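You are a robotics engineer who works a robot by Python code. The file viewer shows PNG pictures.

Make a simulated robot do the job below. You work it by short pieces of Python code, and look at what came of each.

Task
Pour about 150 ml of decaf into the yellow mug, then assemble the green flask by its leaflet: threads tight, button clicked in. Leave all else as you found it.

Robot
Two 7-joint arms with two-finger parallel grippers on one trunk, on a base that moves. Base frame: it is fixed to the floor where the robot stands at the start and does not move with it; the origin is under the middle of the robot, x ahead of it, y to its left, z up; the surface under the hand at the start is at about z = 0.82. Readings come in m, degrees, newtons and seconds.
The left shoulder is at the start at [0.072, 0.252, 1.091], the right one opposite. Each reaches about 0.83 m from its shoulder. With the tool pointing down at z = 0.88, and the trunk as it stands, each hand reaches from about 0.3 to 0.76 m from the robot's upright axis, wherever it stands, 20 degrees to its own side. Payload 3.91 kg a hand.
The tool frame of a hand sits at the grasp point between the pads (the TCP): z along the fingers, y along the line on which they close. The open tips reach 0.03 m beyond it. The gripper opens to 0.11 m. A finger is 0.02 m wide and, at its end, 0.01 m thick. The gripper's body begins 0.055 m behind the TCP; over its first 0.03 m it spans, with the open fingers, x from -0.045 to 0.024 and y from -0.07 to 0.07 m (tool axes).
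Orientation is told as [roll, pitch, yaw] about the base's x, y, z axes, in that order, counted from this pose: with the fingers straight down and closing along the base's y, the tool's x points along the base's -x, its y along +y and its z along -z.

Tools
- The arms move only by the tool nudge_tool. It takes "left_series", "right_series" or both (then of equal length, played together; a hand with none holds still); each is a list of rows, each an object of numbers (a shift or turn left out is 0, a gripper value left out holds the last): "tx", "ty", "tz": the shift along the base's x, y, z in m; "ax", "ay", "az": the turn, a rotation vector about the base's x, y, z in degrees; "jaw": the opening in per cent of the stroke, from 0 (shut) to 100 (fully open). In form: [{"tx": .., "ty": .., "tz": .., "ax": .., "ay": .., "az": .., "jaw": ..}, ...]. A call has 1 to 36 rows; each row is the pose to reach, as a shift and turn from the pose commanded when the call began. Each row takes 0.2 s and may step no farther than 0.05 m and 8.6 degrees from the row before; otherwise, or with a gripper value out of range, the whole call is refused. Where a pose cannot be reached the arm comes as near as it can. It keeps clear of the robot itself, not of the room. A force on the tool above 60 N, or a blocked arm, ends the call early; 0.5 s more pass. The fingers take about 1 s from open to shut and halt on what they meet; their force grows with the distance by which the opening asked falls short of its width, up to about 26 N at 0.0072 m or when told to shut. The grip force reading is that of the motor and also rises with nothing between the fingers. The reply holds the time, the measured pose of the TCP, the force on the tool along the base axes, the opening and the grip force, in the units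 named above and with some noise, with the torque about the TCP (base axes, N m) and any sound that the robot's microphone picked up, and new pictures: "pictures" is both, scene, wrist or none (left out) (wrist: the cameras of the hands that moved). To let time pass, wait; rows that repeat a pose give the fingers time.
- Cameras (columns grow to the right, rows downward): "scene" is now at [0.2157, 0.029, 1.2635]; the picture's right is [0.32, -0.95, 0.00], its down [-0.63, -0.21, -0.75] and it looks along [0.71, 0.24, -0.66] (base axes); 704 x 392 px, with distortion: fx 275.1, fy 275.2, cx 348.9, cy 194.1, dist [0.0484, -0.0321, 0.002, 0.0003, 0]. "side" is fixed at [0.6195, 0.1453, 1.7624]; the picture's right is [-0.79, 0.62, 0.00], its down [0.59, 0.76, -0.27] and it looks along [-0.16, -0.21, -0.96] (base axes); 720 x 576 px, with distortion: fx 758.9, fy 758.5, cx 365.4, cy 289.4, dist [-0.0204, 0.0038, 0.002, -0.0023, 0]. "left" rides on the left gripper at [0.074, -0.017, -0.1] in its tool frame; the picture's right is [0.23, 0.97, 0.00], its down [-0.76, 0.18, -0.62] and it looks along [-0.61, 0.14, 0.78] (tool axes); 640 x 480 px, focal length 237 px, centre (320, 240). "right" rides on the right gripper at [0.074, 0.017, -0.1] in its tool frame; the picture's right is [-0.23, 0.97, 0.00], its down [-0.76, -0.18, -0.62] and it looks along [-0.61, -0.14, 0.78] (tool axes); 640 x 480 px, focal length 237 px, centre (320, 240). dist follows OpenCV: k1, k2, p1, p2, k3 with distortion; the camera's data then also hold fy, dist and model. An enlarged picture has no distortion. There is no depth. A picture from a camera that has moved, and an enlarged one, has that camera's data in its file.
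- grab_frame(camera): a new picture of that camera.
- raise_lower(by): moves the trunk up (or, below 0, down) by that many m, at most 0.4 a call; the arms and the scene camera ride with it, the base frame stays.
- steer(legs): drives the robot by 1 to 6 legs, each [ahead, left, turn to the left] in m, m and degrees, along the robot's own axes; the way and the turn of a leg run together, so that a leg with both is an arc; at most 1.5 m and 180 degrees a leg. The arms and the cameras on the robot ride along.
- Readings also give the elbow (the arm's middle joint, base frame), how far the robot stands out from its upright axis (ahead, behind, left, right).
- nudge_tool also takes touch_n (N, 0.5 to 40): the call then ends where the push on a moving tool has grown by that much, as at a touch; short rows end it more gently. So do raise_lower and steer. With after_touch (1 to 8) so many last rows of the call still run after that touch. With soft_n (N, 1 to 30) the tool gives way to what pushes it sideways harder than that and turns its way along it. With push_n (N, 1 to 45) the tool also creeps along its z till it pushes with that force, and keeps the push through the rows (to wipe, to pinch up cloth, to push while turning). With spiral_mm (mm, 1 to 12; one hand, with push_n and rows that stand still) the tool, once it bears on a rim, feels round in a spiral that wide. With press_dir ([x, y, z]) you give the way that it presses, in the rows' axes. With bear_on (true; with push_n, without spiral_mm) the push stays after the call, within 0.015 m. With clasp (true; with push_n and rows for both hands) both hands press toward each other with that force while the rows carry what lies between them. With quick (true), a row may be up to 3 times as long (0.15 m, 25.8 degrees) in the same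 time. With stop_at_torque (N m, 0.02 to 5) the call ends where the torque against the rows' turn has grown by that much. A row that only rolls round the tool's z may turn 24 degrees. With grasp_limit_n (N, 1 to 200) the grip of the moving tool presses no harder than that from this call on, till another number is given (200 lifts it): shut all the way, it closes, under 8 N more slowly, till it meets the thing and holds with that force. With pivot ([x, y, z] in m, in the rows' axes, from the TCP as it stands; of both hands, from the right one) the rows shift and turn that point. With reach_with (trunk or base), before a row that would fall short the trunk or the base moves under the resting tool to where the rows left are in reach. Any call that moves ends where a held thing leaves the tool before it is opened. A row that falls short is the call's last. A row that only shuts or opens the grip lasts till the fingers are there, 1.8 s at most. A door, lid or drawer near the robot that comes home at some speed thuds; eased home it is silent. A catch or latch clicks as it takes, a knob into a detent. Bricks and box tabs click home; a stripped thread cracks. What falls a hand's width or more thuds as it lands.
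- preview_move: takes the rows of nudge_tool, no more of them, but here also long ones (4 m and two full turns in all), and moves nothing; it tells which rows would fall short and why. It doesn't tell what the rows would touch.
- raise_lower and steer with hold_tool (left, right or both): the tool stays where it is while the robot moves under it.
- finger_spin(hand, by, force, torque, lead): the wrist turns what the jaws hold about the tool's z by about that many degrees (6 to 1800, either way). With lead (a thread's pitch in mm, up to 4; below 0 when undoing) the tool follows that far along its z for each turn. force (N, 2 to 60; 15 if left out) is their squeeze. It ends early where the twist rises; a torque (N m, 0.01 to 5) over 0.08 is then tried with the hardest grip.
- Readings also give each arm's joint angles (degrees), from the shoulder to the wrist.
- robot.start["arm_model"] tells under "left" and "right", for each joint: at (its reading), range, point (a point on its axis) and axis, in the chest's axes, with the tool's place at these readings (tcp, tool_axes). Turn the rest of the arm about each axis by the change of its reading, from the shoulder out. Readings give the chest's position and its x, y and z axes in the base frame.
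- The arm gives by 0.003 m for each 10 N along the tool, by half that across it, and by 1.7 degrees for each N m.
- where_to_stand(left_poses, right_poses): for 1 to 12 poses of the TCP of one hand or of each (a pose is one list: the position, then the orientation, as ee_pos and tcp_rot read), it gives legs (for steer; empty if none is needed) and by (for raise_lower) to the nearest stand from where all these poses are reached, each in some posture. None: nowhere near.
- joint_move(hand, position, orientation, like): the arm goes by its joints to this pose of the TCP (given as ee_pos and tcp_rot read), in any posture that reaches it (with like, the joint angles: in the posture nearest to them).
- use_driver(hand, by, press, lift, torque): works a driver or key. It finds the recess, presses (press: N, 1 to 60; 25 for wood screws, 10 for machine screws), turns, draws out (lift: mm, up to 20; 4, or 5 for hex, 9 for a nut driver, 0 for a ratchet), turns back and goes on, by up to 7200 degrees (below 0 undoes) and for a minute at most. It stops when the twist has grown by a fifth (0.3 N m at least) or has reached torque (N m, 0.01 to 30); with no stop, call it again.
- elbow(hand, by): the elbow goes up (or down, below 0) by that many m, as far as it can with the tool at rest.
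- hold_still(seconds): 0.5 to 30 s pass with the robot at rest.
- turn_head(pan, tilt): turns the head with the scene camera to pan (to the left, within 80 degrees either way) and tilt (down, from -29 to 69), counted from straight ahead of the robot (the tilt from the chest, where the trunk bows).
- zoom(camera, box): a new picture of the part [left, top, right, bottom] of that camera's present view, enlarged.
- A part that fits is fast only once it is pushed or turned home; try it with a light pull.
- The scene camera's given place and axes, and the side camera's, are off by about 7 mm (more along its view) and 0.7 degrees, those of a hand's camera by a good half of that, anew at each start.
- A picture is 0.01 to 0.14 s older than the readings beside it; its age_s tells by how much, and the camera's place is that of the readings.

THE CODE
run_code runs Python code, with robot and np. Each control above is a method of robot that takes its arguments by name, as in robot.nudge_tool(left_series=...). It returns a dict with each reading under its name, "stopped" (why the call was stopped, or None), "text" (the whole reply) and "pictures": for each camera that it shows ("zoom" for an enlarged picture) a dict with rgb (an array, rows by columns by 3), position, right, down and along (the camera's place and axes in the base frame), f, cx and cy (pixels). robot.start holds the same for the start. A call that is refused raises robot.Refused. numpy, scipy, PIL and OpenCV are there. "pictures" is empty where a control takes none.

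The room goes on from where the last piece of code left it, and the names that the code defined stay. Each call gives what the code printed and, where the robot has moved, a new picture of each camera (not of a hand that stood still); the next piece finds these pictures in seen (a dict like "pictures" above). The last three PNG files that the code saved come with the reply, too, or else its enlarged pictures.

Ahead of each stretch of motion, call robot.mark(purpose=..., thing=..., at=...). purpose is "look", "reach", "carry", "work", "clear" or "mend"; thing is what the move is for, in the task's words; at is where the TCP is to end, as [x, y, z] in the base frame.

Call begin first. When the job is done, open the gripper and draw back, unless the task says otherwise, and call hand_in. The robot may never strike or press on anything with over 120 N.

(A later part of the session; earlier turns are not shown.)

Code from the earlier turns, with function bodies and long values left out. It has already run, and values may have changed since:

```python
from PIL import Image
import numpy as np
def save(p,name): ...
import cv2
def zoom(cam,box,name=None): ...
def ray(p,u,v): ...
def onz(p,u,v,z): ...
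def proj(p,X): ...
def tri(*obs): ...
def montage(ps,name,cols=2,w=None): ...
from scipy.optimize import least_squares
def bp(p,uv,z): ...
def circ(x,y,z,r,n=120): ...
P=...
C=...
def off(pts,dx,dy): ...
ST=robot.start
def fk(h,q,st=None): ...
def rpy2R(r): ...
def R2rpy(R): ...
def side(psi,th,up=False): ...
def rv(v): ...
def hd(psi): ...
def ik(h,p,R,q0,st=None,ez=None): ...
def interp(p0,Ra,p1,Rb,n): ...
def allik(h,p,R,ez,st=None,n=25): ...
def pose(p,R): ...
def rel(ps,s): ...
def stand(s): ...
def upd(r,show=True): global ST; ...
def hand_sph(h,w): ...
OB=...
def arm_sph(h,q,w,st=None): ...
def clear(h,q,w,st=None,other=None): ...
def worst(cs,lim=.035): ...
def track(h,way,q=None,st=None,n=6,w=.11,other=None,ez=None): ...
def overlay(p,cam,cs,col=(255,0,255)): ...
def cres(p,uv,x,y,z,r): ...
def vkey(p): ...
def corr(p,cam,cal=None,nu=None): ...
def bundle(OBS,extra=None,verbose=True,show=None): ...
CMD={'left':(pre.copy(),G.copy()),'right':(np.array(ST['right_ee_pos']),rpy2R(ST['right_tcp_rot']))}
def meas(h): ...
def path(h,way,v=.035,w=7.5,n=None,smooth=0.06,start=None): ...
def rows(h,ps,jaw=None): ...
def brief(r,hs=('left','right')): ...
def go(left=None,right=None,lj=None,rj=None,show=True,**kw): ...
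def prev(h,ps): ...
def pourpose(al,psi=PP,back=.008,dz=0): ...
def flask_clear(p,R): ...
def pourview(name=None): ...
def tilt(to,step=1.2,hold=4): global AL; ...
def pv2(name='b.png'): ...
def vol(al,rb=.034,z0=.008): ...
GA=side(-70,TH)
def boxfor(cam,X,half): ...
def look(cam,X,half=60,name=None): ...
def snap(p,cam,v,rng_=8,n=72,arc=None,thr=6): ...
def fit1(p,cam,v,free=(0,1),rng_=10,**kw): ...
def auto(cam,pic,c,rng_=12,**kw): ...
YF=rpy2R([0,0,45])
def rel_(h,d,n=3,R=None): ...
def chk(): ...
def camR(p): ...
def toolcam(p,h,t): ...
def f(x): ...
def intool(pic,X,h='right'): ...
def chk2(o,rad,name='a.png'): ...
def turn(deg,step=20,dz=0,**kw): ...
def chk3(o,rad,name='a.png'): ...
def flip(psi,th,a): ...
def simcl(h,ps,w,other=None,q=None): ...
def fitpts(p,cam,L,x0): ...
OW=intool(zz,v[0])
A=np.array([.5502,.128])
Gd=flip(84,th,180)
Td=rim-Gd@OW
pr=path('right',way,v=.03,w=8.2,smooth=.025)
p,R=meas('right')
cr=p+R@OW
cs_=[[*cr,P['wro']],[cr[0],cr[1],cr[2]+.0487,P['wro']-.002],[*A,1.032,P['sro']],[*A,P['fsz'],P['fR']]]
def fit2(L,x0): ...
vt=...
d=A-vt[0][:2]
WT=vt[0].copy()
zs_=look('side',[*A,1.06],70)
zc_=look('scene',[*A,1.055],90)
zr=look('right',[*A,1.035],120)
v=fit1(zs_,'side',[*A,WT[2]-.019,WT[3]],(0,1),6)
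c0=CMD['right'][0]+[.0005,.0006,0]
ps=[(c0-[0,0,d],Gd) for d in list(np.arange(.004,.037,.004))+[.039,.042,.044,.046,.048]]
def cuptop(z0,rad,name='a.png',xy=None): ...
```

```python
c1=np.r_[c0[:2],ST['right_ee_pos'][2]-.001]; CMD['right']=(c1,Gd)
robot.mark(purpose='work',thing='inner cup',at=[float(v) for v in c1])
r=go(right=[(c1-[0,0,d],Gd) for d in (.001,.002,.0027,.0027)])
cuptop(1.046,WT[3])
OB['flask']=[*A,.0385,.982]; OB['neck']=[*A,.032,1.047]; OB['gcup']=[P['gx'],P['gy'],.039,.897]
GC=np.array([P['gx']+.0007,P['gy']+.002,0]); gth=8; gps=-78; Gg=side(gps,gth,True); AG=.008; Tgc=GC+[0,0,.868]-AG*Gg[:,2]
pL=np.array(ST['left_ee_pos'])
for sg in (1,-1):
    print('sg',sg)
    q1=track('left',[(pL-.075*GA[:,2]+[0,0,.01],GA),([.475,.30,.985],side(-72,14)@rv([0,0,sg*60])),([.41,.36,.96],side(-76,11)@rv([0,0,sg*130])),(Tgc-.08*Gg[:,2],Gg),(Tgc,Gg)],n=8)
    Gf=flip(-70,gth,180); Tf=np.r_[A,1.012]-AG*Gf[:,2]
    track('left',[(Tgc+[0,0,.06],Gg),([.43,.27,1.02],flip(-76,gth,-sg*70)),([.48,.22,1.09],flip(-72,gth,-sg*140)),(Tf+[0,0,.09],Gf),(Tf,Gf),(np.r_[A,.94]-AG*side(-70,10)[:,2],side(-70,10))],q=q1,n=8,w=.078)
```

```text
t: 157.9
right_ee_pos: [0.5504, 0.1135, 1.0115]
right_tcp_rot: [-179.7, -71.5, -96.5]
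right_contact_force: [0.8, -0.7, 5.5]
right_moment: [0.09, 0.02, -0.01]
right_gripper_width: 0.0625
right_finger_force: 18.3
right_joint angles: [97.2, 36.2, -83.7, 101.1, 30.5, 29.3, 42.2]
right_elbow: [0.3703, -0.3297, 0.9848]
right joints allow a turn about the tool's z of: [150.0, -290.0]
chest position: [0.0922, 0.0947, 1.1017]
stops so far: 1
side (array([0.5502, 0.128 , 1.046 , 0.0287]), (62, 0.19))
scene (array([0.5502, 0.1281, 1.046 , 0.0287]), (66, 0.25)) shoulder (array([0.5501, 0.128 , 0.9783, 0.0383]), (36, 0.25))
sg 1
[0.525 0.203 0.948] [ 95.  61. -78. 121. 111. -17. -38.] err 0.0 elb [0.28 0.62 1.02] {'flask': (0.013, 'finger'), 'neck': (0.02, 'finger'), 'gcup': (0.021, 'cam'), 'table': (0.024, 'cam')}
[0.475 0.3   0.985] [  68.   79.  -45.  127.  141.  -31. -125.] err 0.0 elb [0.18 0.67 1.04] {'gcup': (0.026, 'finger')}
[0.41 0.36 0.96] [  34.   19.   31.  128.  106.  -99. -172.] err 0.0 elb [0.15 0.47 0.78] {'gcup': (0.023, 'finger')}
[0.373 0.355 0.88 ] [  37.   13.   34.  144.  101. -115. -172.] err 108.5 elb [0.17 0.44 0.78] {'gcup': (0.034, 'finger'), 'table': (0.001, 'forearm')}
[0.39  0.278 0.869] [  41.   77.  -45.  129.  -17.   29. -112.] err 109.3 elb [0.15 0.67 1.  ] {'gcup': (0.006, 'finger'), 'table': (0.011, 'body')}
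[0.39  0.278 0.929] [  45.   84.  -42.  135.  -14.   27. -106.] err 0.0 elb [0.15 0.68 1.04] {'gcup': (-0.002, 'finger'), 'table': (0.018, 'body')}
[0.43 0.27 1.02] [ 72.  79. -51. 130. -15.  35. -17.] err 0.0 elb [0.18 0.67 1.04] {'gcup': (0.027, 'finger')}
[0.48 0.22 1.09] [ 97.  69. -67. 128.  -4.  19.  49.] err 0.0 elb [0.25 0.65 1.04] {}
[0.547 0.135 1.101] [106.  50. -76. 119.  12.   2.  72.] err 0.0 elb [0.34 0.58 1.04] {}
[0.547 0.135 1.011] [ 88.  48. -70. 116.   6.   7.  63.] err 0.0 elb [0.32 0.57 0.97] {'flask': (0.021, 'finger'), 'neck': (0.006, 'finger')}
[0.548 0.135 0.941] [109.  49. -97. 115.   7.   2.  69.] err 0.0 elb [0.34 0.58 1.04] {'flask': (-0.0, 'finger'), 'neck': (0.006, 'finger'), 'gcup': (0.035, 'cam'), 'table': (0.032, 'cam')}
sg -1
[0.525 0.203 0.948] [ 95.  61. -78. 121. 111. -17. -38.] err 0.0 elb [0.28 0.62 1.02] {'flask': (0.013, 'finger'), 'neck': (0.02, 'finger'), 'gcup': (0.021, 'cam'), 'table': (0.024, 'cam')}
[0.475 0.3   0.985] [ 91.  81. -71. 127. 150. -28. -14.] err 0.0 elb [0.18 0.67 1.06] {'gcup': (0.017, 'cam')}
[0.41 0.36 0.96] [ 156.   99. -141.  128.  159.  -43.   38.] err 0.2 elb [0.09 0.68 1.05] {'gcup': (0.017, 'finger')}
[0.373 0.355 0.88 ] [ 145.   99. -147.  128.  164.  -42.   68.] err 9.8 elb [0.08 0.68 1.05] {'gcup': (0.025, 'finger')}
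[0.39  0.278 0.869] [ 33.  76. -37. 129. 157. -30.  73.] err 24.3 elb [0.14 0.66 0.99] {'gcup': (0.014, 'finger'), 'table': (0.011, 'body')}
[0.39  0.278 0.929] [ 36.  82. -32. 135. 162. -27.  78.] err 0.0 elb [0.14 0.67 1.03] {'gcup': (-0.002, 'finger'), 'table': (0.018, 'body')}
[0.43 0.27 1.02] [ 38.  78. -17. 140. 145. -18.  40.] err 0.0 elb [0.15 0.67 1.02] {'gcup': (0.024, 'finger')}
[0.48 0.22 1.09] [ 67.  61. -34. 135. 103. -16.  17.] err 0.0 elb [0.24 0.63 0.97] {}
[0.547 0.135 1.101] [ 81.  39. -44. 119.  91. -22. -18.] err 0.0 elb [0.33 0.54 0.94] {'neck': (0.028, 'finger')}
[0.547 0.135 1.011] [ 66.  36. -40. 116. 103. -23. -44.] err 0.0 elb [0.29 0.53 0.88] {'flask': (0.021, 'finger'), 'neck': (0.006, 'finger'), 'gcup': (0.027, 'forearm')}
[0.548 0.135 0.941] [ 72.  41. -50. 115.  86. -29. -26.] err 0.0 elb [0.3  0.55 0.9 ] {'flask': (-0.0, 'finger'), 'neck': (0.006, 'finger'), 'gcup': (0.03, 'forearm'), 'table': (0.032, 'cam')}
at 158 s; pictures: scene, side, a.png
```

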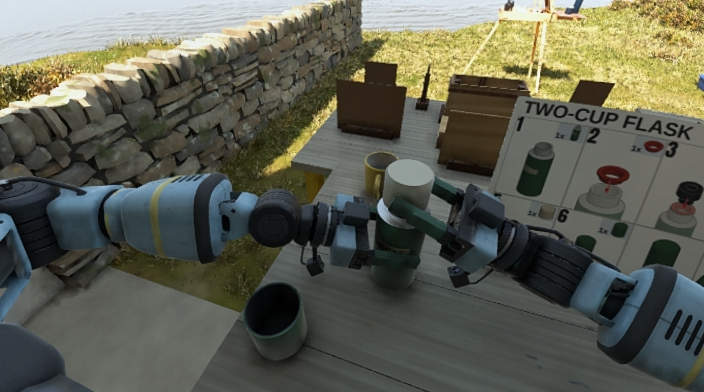

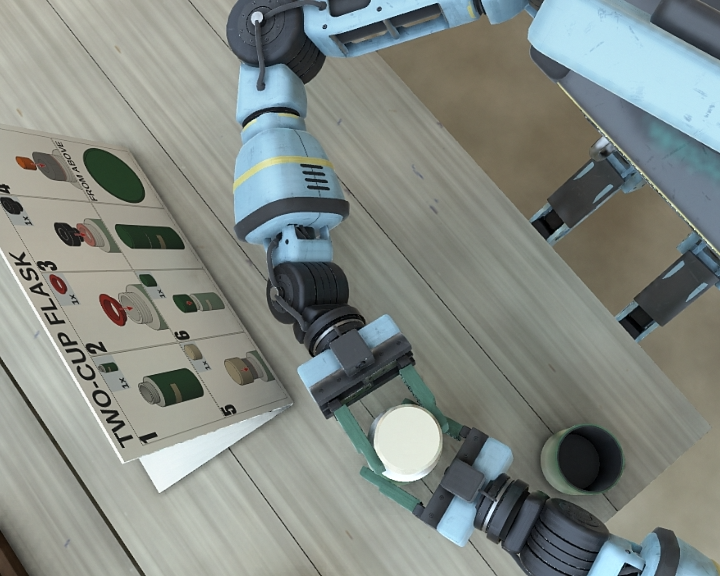

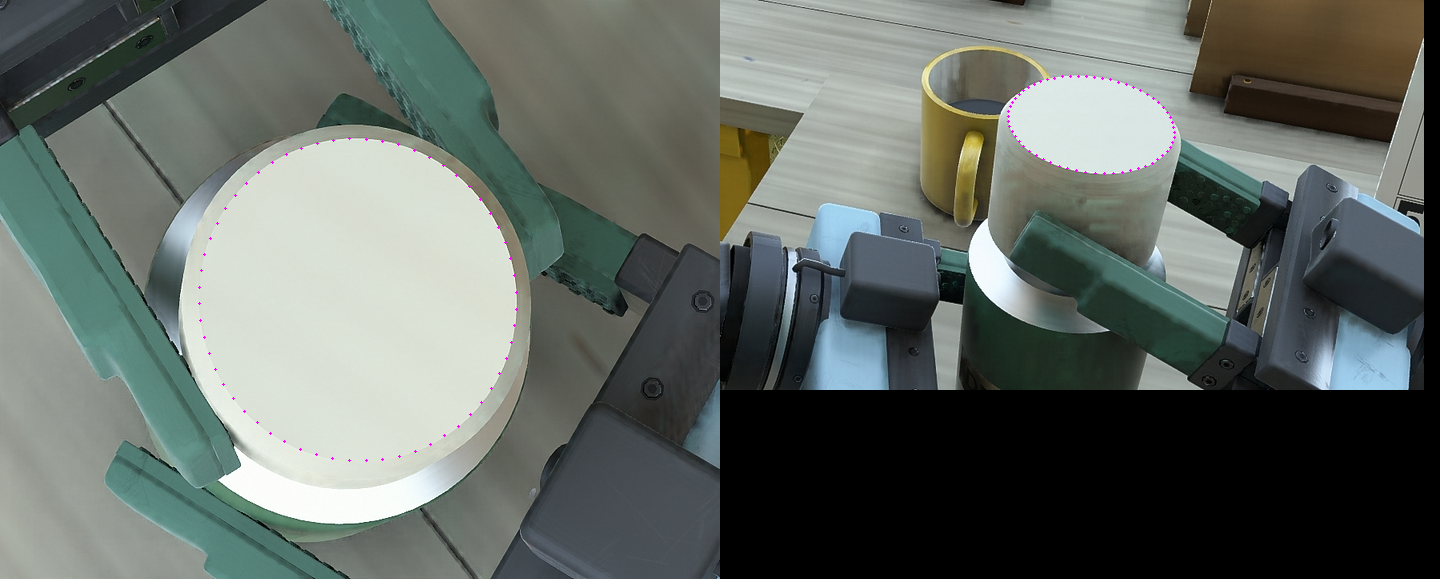

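```python
def jcl(h,qa,qb,w,other=None):
    qs=[qa+(qb-qa)*t for t in np.linspace(0,1,31)]; ps=np.array([fk(h,x)[0] for x in qs])
    print('  joint path',np.round(qb),worst([clear(h,x,w,other=other) for x in qs],.06),ps.min(0),ps.max(0),'len %.2f'%np.linalg.norm(np.diff(ps,axis=0),axis=1).sum())
gps=-72; Gg=side(gps,gth,True); Tgc=GC+[0,0,.868]-AG*Gg[:,2]
for ret in ([.515,.25,1.0],[.50,.30,1.0]):
  qa=track('left',[(pL-.06*GA[:,2]+[0,0,.02],GA),(ret,GA)])
  for dz,bk in ((.04,.085),(.07,.09)):
    preg=Tgc-bk*Gg[:,2]+[0,0,dz]
    qb,e=ik('left',preg,Gg,np.array([55,90,-55,129,-17,29,-105.]),ez=1.05); print('   err',e); jcl('left',qa,qb,.11)
track('left',[(Tgc-.05*Gg[:,2]+[0,0,.005],Gg),(Tgc,Gg)],q=qb)
print('right')
pR=np.array(ST['right_ee_pos'])
qa=track('right',[(pR-.07*hd(84)+[0,0,.01],Gd),([.50,-.01,1.08],side(80,5))],w=.09)
qh,_=ik('left',np.r_[A,.94]-AG*side(-70,10)[:,2],side(-70,10),np.array([109,49,-97,115,7,2,69.]))
for tgt in (np.r_[A,1.11],np.r_[A-[.02,.04],1.12]):
    qb,e=ik('right',tgt,YF,np.array([138,3,-83,70,-76,103,-153.])); print(e); jcl('right',qa,qb,.095,(qh,.077))
```

```text
[0.53  0.19  0.953] [ 99.  59. -81. 121. 107. -16. -33.] err 0.0 elb [0.29 0.62 1.02] {'flask': (0.013, 'finger'), 'neck': (0.02, 'finger'), 'gcup': (0.02, 'cam'), 'table': (0.026, 'cam')}
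[0.515 0.25  1.   ] [ 96.  70. -70. 124. 124. -25. -44.] err 0.0 elb [0.24 0.65 1.04] {'flask': (0.033, 'finger'), 'gcup': (0.025, 'cam')}
   err 0.0024162390765969377
  joint path [ 136.  106. -134.  134.  -15.   39. -109.] {'gcup': (0.046, 'finger')} [0.3628 0.25   0.9209] [0.5468 0.3716 1.    ] len 0.31
   err 0.0017405131366529203
  joint path [ 135.  109. -127.  136.  -18.   41.  -99.] {} [0.3613 0.25   0.9516] [0.5475 0.373  1.0197] len 0.32
[0.53  0.19  0.953] [ 99.  59. -81. 121. 107. -16. -33.] err 0.0 elb [0.29 0.62 1.02] {'flask': (0.013, 'finger'), 'neck': (0.02, 'finger'), 'gcup': (0.02, 'cam'), 'table': (0.026, 'cam')}
[0.5 0.3 1. ] [ 89.  78. -62. 124. 138. -30. -59.] err 0.0 elb [0.2  0.67 1.05] {'gcup': (0.028, 'cam')}
   err 0.0024162390765969377
  joint path [ 136.  106. -134.  134.  -15.   39. -109.] {'gcup': (0.046, 'finger')} [0.3628 0.3    0.9209] [0.5394 0.3995 1.    ] len 0.31
   err 0.0017405131366529203
  joint path [ 135.  109. -127.  136.  -18.   41.  -99.] {} [0.3613 0.3    0.9516] [0.5403 0.4016 1.0166] len 0.32
[0.374 0.325 0.881] [ 137.   92. -147.  132.    7.   31. -135.] err 0.0 elb [0.12 0.68 1.07] {'gcup': (0.024, 'finger')}
[0.389 0.278 0.869] [ 124.   79. -139.  132.   36.   26. -163.] err 0.0 elb [0.2  0.67 1.07] {'gcup': (0.014, 'finger'), 'table': (0.011, 'body')}
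right
[0.543 0.044 1.022] [100.  47. -86. 106.  29.  35.  47.] err 0.0 elb [ 0.34 -0.38  1.01] {'flask': (0.027, 'finger'), 'neck': (0.011, 'finger')}
[ 0.5  -0.01  1.08] [ 139.   62. -112.  123.   13.   22.   80.] err 0.0 elb [ 0.28 -0.44  1.14] {}
0.00018649965219811053
  joint path [ 140.    2.  -81.   68.  -74.  106. -155.] {'flask': (0.054, 'finger'), 'neck': (-0.004, 'finger')} [ 0.4893 -0.01    1.08  ] [0.5502 0.128  1.11  ] len 0.18
0.0003233866021634668
  joint path [ 141.   10.  -80.   79.  -72.  107. -152.] {'neck': (0.011, 'finger')} [ 0.4689 -0.01    1.08  ] [0.5302 0.088  1.12  ] len 0.16
at 158 s; pictures: none, as the robot has not moved
```

```python
gps=-78; Gg=side(gps,gth,True); Tgc=GC+[0,0,.868]-AG*Gg[:,2]; preg=Tgc-.06*Gg[:,2]+[0,0,.06]
pl0=CMD['left'][0]
pl=[(pl0,GA)]+path('left',[(pl0-.06*GA[:,2]+[0,0,.02],GA),([.52,.255,1.0],GA)],n=9)
pr=[(c1,Gd)]+path('right',[(c1-.07*hd(84)+[0,0,.008],Gd),([.52,0.0,1.09],side(80,5))],n=9,start=(c1,Gd))
print(robot.preview_move(left_series=rows('left',pl),right_series=rows('right',pr))['text'])
cs,qa=simcl('left',pl,.11); simcl('right',pr,.095)
robot.mark(purpose='clear',thing='inner cup',at=[.52,0.0,1.09])
r=go(right=[(c1,Gd),(c1,Gd)],rj={1:86},show=False)
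robot.mark(purpose='reach',thing='green outer cup',at=[float(v) for v in Tgc])
r=go(left=pl,right=pr,lj={0:100})
qa=np.array(ST['left_joint angles'])
qb,e=ik('left',preg,Gg,np.array([75,92,-70,130,-10,38,-110.])); print(e); jcl('left',qa,qb,.11)
track('left',[(Tgc-.03*Gg[:,2]+[0,0,.01],Gg),(Tgc,Gg)],q=qb)
WT2=cuptop(1.046,WT[3])
```

```text
every row is in reach
q [ 95.  69. -68. 123. 125. -26. -46.] err 0.0 elbow [0.2435 0.6486 1.041 ] {'flask': (0.011, 'body'), 'neck': (0.018, 'body'), 'gcup': (0.02, 'cam'), 'table': (0.019, 'cam')}
q [ 140.   59. -111.  119.   14.   23.   80.] err 0.0 elbow [ 0.2984 -0.427   1.1484] {'flask': (0.022, 'body'), 'neck': (0.013, 'finger')}
t: 161.9
left_ee_pos: [0.5207, 0.2566, 0.9998]
left_tcp_rot: [0.8, -74.1, -70.9]
left_contact_force: [0.1, 0.6, -0.4]
left_moment: [0.01, 0.02, 0.01]
left_gripper_width: 0.1097
left_finger_force: 0.0
left_joint angles: [94.8, 69.3, -67.7, 122.5, 125.6, -26.7, -46.4]
left_elbow: [0.2443, 0.6475, 1.0381]
right_ee_pos: [0.5181, -0.0015, 1.0897]
right_tcp_rot: [-3.5, -85.1, 83.1]
right_contact_force: [-0.1, 0.6, -0.1]
right_moment: [0.03, -0.01, -0.05]
right_gripper_width: 0.0947
right_finger_force: 0.0
right_joint angles: [139.2, 59.3, -109.9, 118.9, 12.7, 22.2, 81.2]
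right_elbow: [0.2965, -0.4254, 1.1413]
left joints allow a turn about the tool's z of: [140.0, -250.0]
right joints allow a turn about the tool's z of: [130.0, -320.0]
chest position: [0.0924, 0.094, 1.1014]
stops so far: 1
0.0009819387748152184
  joint path [  75.   96.  -74.  132.    1.   39. -120.] {'gcup': (0.045, 'finger')} [0.3773 0.2548 0.9375] [0.552  0.343  1.0002] len 0.27
[0.383 0.307 0.883] [  71.   86.  -78.  129.    0.   33. -127.] err 0.0 elb [0.15 0.68 1.06] {'gcup': (0.016, 'finger'), 'table': (0.031, 'body')}
[0.39  0.278 0.869] [  71.   81.  -79.  129.   -1.   28. -127.] err 0.0 elb [0.17 0.67 1.03] {'gcup': (0.014, 'finger'), 'table': (0.011, 'body')}
side (array([0.5502, 0.1281, 1.046 , 0.0287]), (61, 0.19))
scene (array([0.5502, 0.1282, 1.0461, 0.0287]), (66, 0.15)) shoulder (array([0.5502, 0.128 , 0.9783, 0.0383]), (47, 0.12))
at 162 s; pictures: scene, right, left, side, a.png
```

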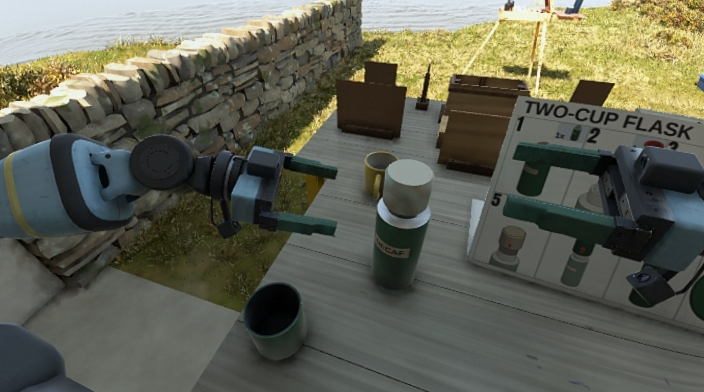

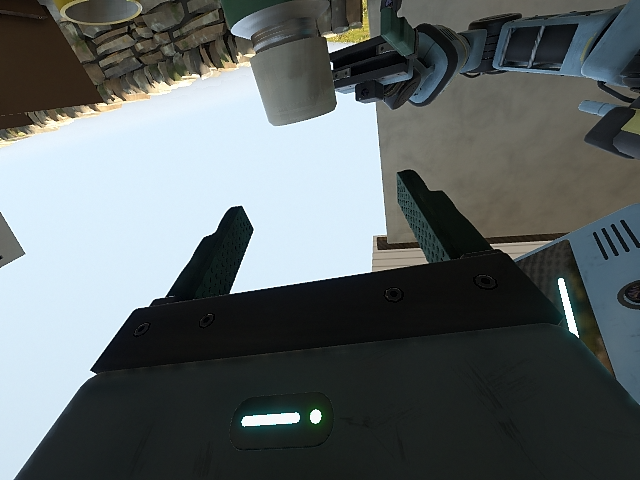

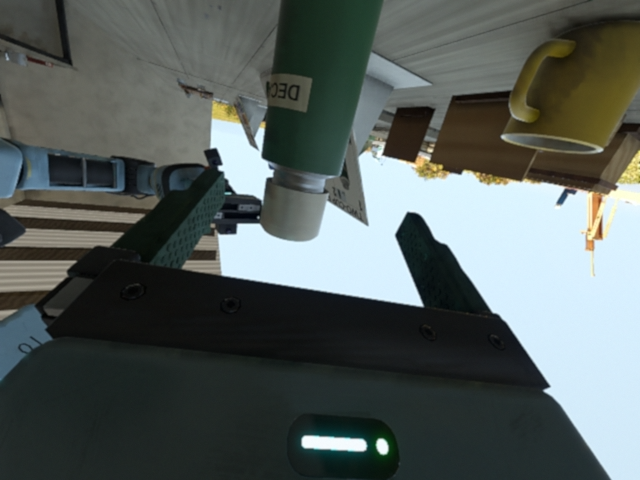

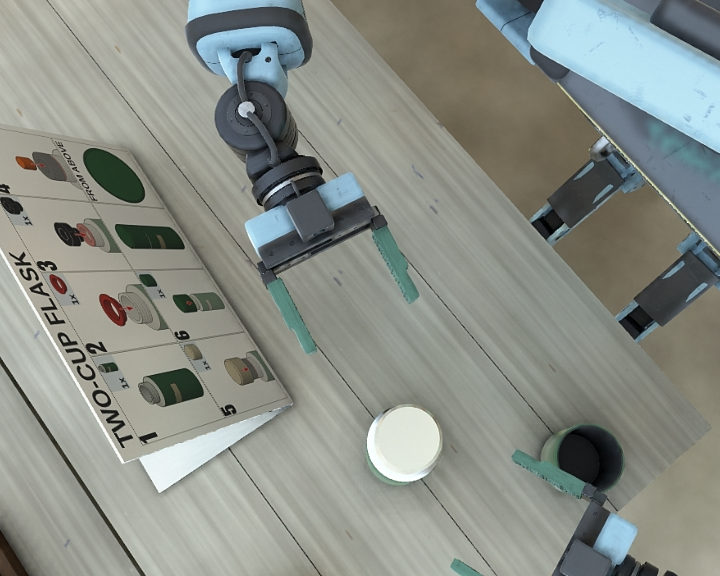

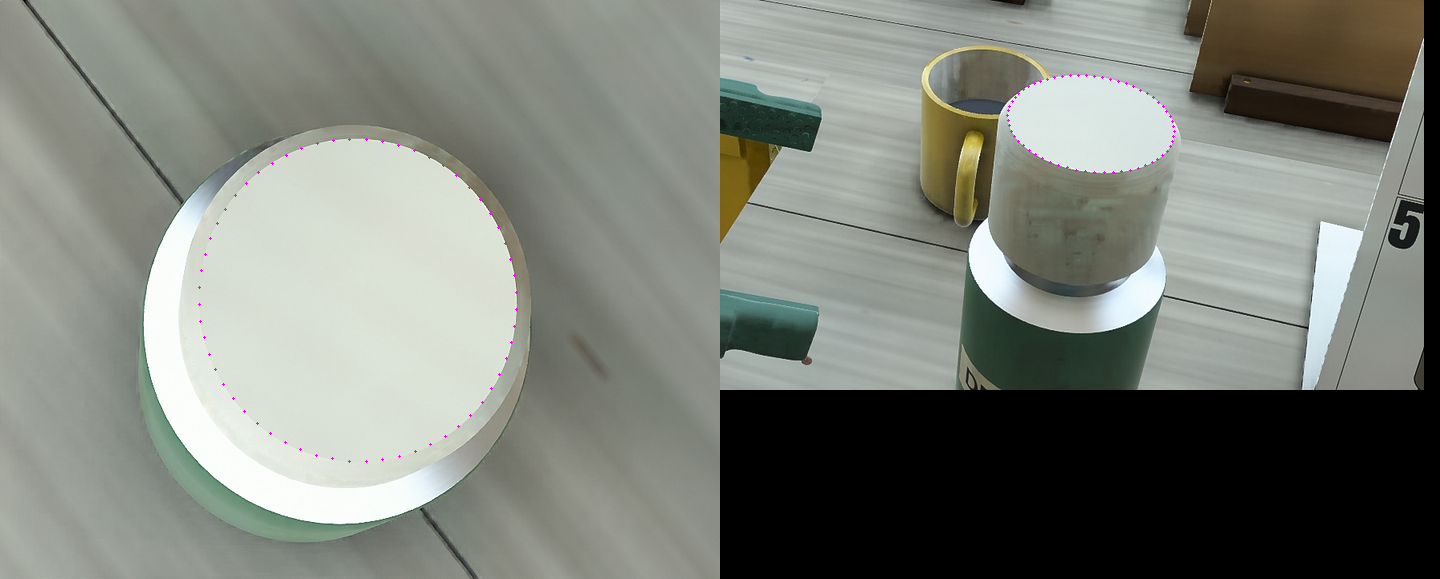

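```python
r=upd(robot.joint_move(hand='left',position=[float(v) for v in preg],orientation=[float(v) for v in R2rpy(Gg)],like=[float(v) for v in qb]),False); brief(r,['left']); CMD['left']=(preg.copy(),Gg); print(preg)
zg=look('left',GC+[0,0,.89],130)
v=fit1(zg,'left',[P[k] for k in C['go']],(0,1,2),6); print(v[::2])
Image.fromarray(overlay(zg,'left',['go','gb'])).save('a.png')
```

```text
t: 165.7
left_ee_pos: [0.3767, 0.3364, 0.9365]
left_tcp_rot: [0.5, 82.1, 102.6]
left_contact_force: [1.3, -0.5, 0.0]
left_moment: [-0.01, 0.0, 0.02]
left_gripper_width: 0.1097
left_finger_force: 0.1
left_joint angles: [76.1, 95.7, -75.6, 132.5, 0.6, 38.6, -119.3]
left_elbow: [0.1141, 0.6809, 1.0984]
chest position: [0.0925, 0.094, 1.1014]
stops so far: 1
[0.3773 0.3361 0.9375]
(array([0.3934, 0.2631, 0.8926, 0.0388]), (42, 0.58))
at 166 s; pictures: scene, left, side, a.png
```

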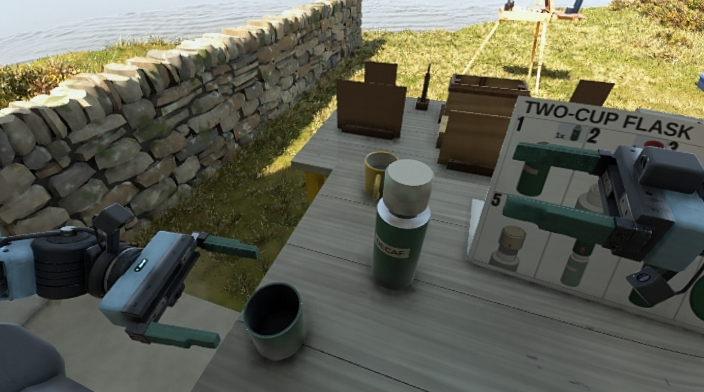

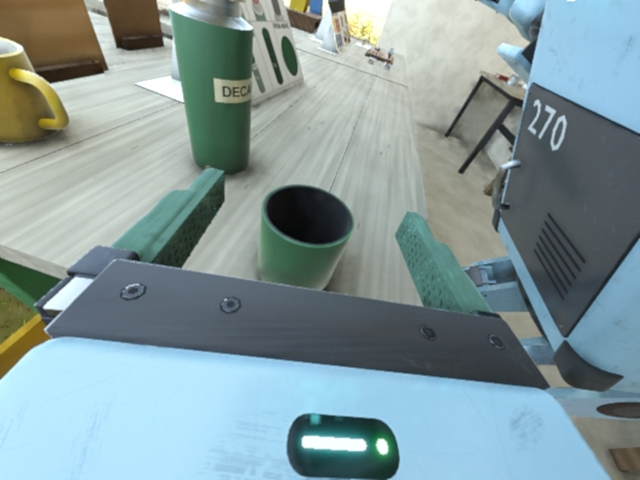

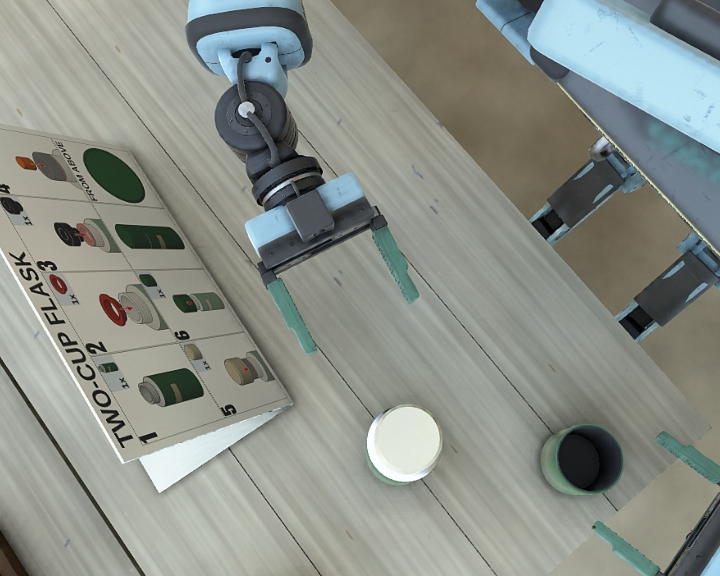

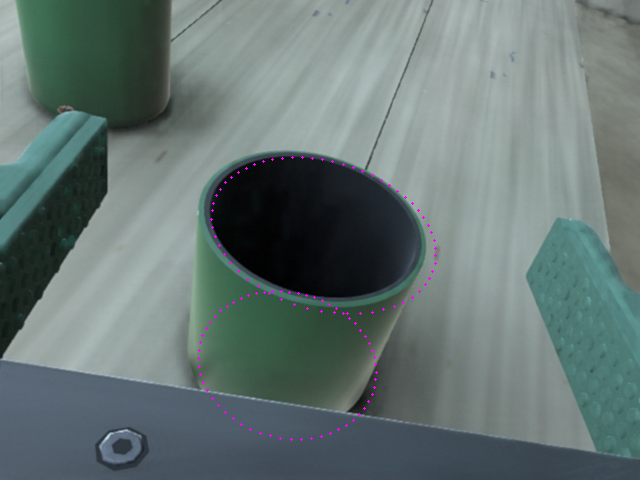

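```python
zz=zoom('side',[540,400,720,544]); q=corr(zz,'side'); p,R=meas('left'); im=overlay(zz,'side',['go'])
for s_ in (1,-1):
    for u,w in proj(q,[p+R@[.0094,s_*.0555,z] for z in (.03,.01,-.01,-.03)]): cv2.circle(im,(int(u),int(w)),2,(255,0,0),-1)
Image.fromarray(im).save('a.png')
Tgc=Tgc+[.0015,0,0]
ps=path('left',[(Tgc-.03*Gg[:,2]+[0,0,.015],Gg),(Tgc,Gg)],v=.022); print(prev('left',ps))
r=go(left=ps+[ps[-1]],lj={-1:0})
zz=look('side',GC+[0,0,.89],70,'b.png'); v=fit1(zz,'side',[P[k] for k in C['go']],(0,1),6); print(v[::2])
```

```text
every row is in reach
t: 168.4
left_ee_pos: [0.3906, 0.2784, 0.8686]
left_tcp_rot: [0.5, 82.0, 102.4]
left_contact_force: [-0.5, 0.4, -0.4]
left_moment: [0.02, -0.01, -0.01]
left_gripper_width: 0.0762
left_finger_force: 26.0
left_joint angles: [70.9, 80.5, -78.6, 128.4, -1.6, 27.9, -126.4]
left_elbow: [0.1686, 0.6708, 1.0282]
left joints allow a turn about the tool's z of: [50.0, -320.0]
chest position: [0.0925, 0.094, 1.1014]
stops so far: 1
(array([0.3901, 0.2685, 0.8957, 0.0388]), (20, 0.51))
at 168 s; pictures: scene, left, side, a.png, b.png
```

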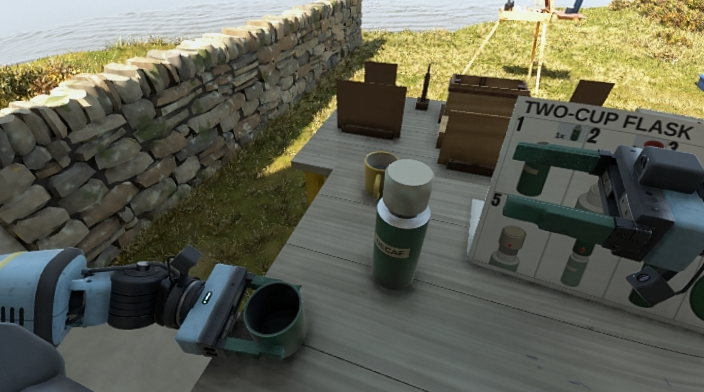

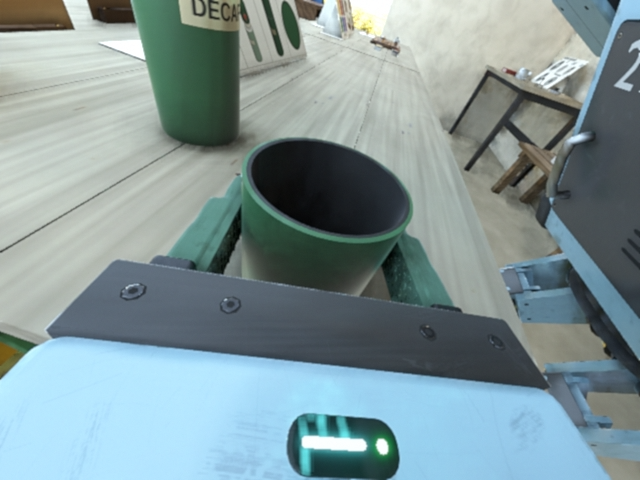

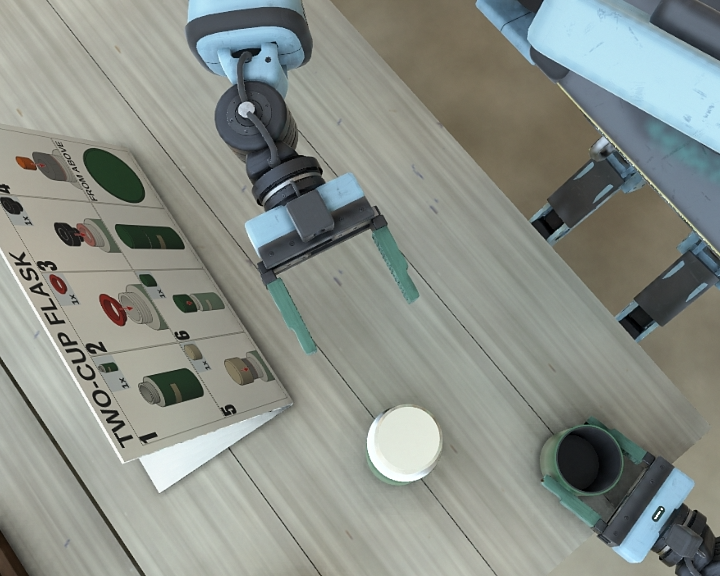

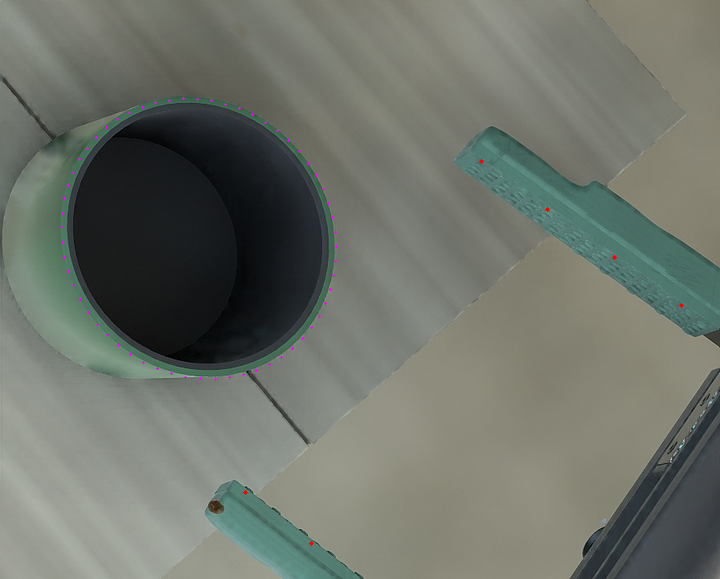

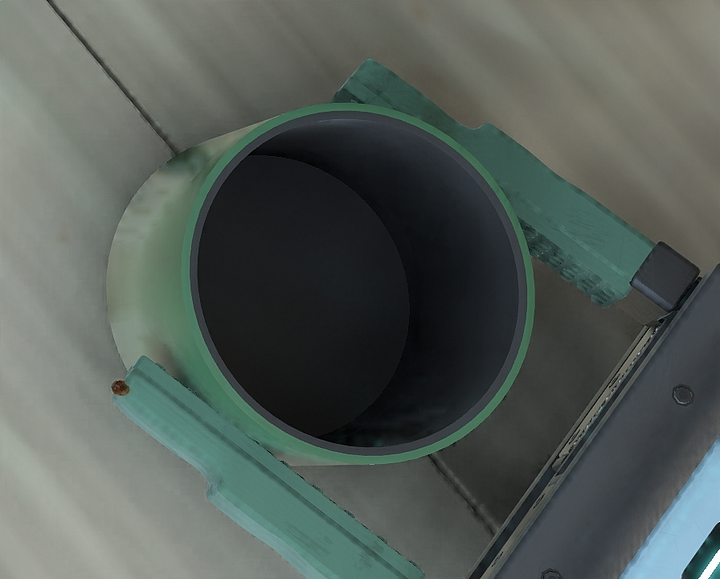

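```python
del OB['gcup']
OG=Gg.T@(.009*hd(gps)+[0,0,.028]); Gf=flip(-68,gth,180); Tf=np.r_[A+[.001,.001],1.062]-Gf@OG
way=[(Tgc+[0.003,0,.06],flip(-78,gth,-5)),([.43,.265,1.02],flip(-76,gth,-65)),([.48,.22,1.10],flip(-72,gth,-135)),(Tf+[-.022,.03,.022],flip(-69,gth,-176)),(Tf+[0,0,.012],Gf),(Tf,Gf)]
pl=path('left',way,v=.03,w=8.2,smooth=.025); t_=prev('left',pl); print(len(pl),t_)
cs,qq=simcl('left',pl,.077,(ST['right_joint angles'],.095))
print([(round(float(np.hypot(*((p+R@OG)[:2]-A))),3),round(float((p+R@OG)[2]),3)) for p,R in pl[-10:]])
assert 'every row' in t_ and min(c['neck'][0] for c in cs)>.015 and min(c['otherarm'][0] for c in cs)>.02
robot.mark(purpose='carry',thing='green outer cup',at=[float(Tf[0]),float(Tf[1]),1.012])
r=go(left=pl)
p,R=meas('left'); cr=p+R@OG; print(cr)
zr=look('right',[*A,1.08],130); zs_=look('side',[*A,1.08],75); zc_=look('scene',[*A,1.085],110); zl=look('left',[*A,1.05],130)
cs_=[[*cr,P['gro']],[cr[0],cr[1],cr[2]+.077,P['gro']-.003],WT2]
montage([overlay(zr,'right',cs_),overlay(zs_,'side',cs_),overlay(zc_,'scene',cs_),overlay(zl,'left',cs_)],'a.png')
```

```text
26 every row is in reach
q [102.  50. -73. 121.  35.   0.  47.] err 0.0 elbow [0.3356 0.5833 1.0255] {'neck': (0.034, 'body'), 'table': (0.021, 'body')}
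[(0.114, 1.069), (0.107, 1.075), (0.098, 1.079), (0.087, 1.08), (0.074, 1.08), (0.061, 1.081), (0.048, 1.082), (0.027, 1.08), (0.008, 1.07), (0.001, 1.062)]
t: 174.1
left_ee_pos: [0.5477, 0.1358, 1.0887]
left_tcp_rot: [-178.2, -82.0, 110.2]
left_contact_force: [0.0, 0.6, -0.1]
left_moment: [-0.01, -0.02, -0.02]
left_gripper_width: 0.0762
left_finger_force: 26.3
left_joint angles: [102.2, 50.0, -73.3, 120.4, 36.8, -0.1, 44.7]
left_elbow: [0.3351, 0.5815, 1.0263]
left joints allow a turn about the tool's z of: [360.0, -250.0]
chest position: [0.0925, 0.094, 1.1017]
stops so far: 1
[0.551  0.1274 1.0607]
at 174 s; pictures: scene, left, side, a.png
```

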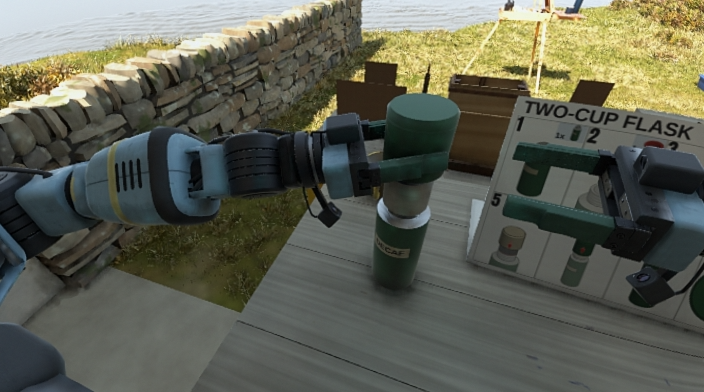

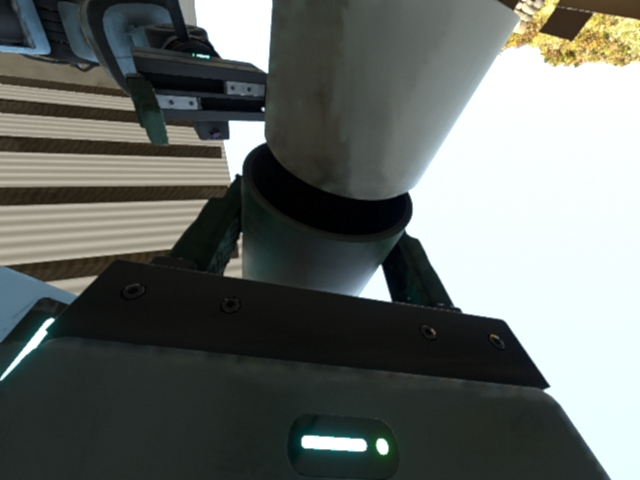

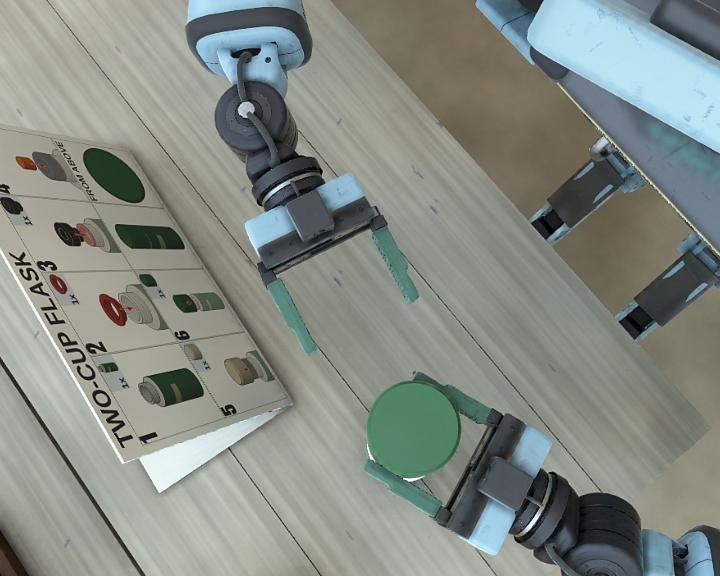

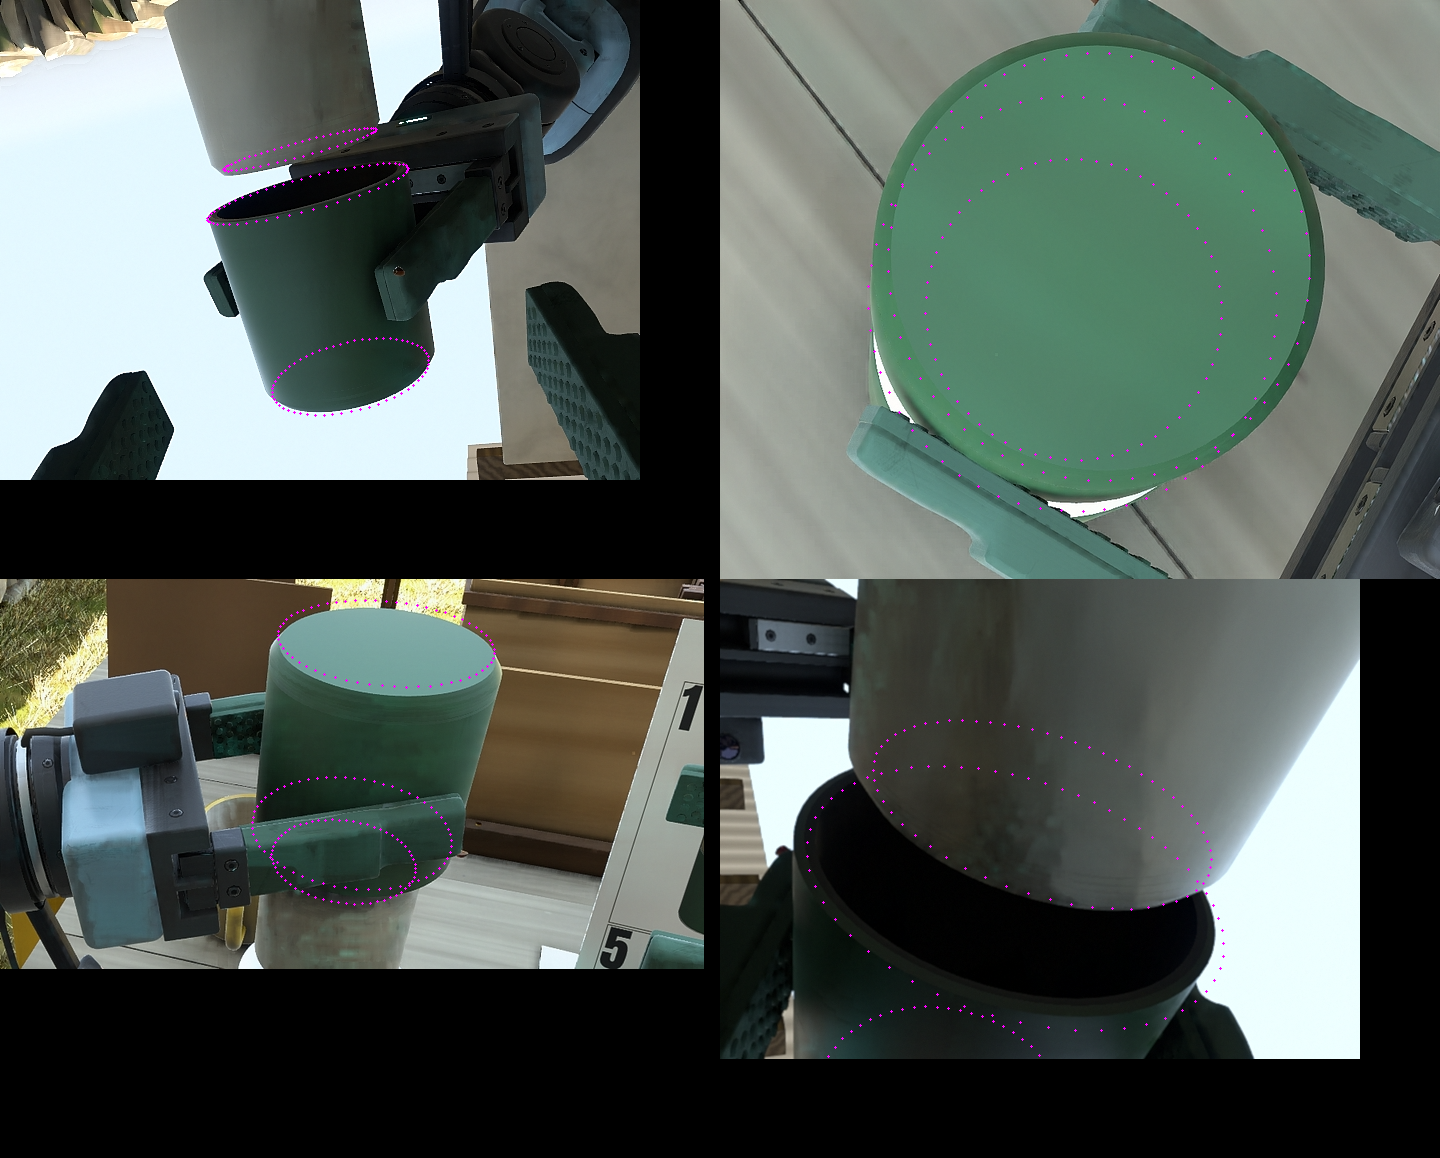

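```python
vt=fit2([(zs_,'side',off([(1098,45),(1311,262),(891,255)],720,0)),(zc_,'scene',off([(279,641),(495,661),(375,608),(405,696)],0,579))],[.55,.127,1.136,.0355]); print(vt)
GT=vt[0].copy(); d=A-GT[:2]; print(d); assert np.linalg.norm(d)<.004
c0=CMD['left'][0]+np.r_[d,0]; z00=ST['left_ee_pos'][2]
ps=[(c0-[0,0,x],Gf) for x in list(np.arange(.003,.07,.005))+[.072,.075,.078,.081,.084]]
cs,qq=simcl('left',ps,.077,(ST['right_joint angles'],.095))
r=go(left=ps,touch_n=4)
v=cuptop(GT[2]+ST['left_ee_pos'][2]-z00,GT[3])
```

```text
(array([0.5494, 0.1264, 1.1355, 0.0358]), array([-0. ,  0. , -0. , -0. ,  0.1, -0.1, -0.1]))
[0.0008 0.0016]
q [ 89.  49. -72. 117.  31.   6.  38.] err 0.0 elbow [0.3194 0.5779 0.9735] {'flask': (0.016, 'finger'), 'neck': (0.003, 'finger')}
t: 178.2
left_ee_pos: [0.5494, 0.1372, 1.015]
left_tcp_rot: [-179.4, -82.4, 111.5]
left_contact_force: [0.9, -0.6, 1.5]
left_moment: [-0.03, 0.0, 0.01]
left_gripper_width: 0.0764
left_finger_force: 25.7
left_joint angles: [90.8, 49.0, -72.6, 117.5, 31.9, 5.0, 39.1]
left_elbow: [0.3209, 0.5795, 0.9791]
left joints allow a turn about the tool's z of: [310.0, -170.0]
chest position: [0.0924, 0.094, 1.1016]
stops so far: 1
stopped in row 18 (left hand): the force on the tool changed by as much as was asked; the commanded pose now lies on the row's line, as far along as the tool got
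side (array([0.55  , 0.1284, 1.0618, 0.0358]), (59, 0.22))
scene (array([0.55  , 0.1284, 1.0609, 0.0358]), (63, 0.2)) shoulder (array([0.5497, 0.1286, 0.9783, 0.0383]), (13, 0.35))
at 178 s; pictures: scene, left, side, a.png
```

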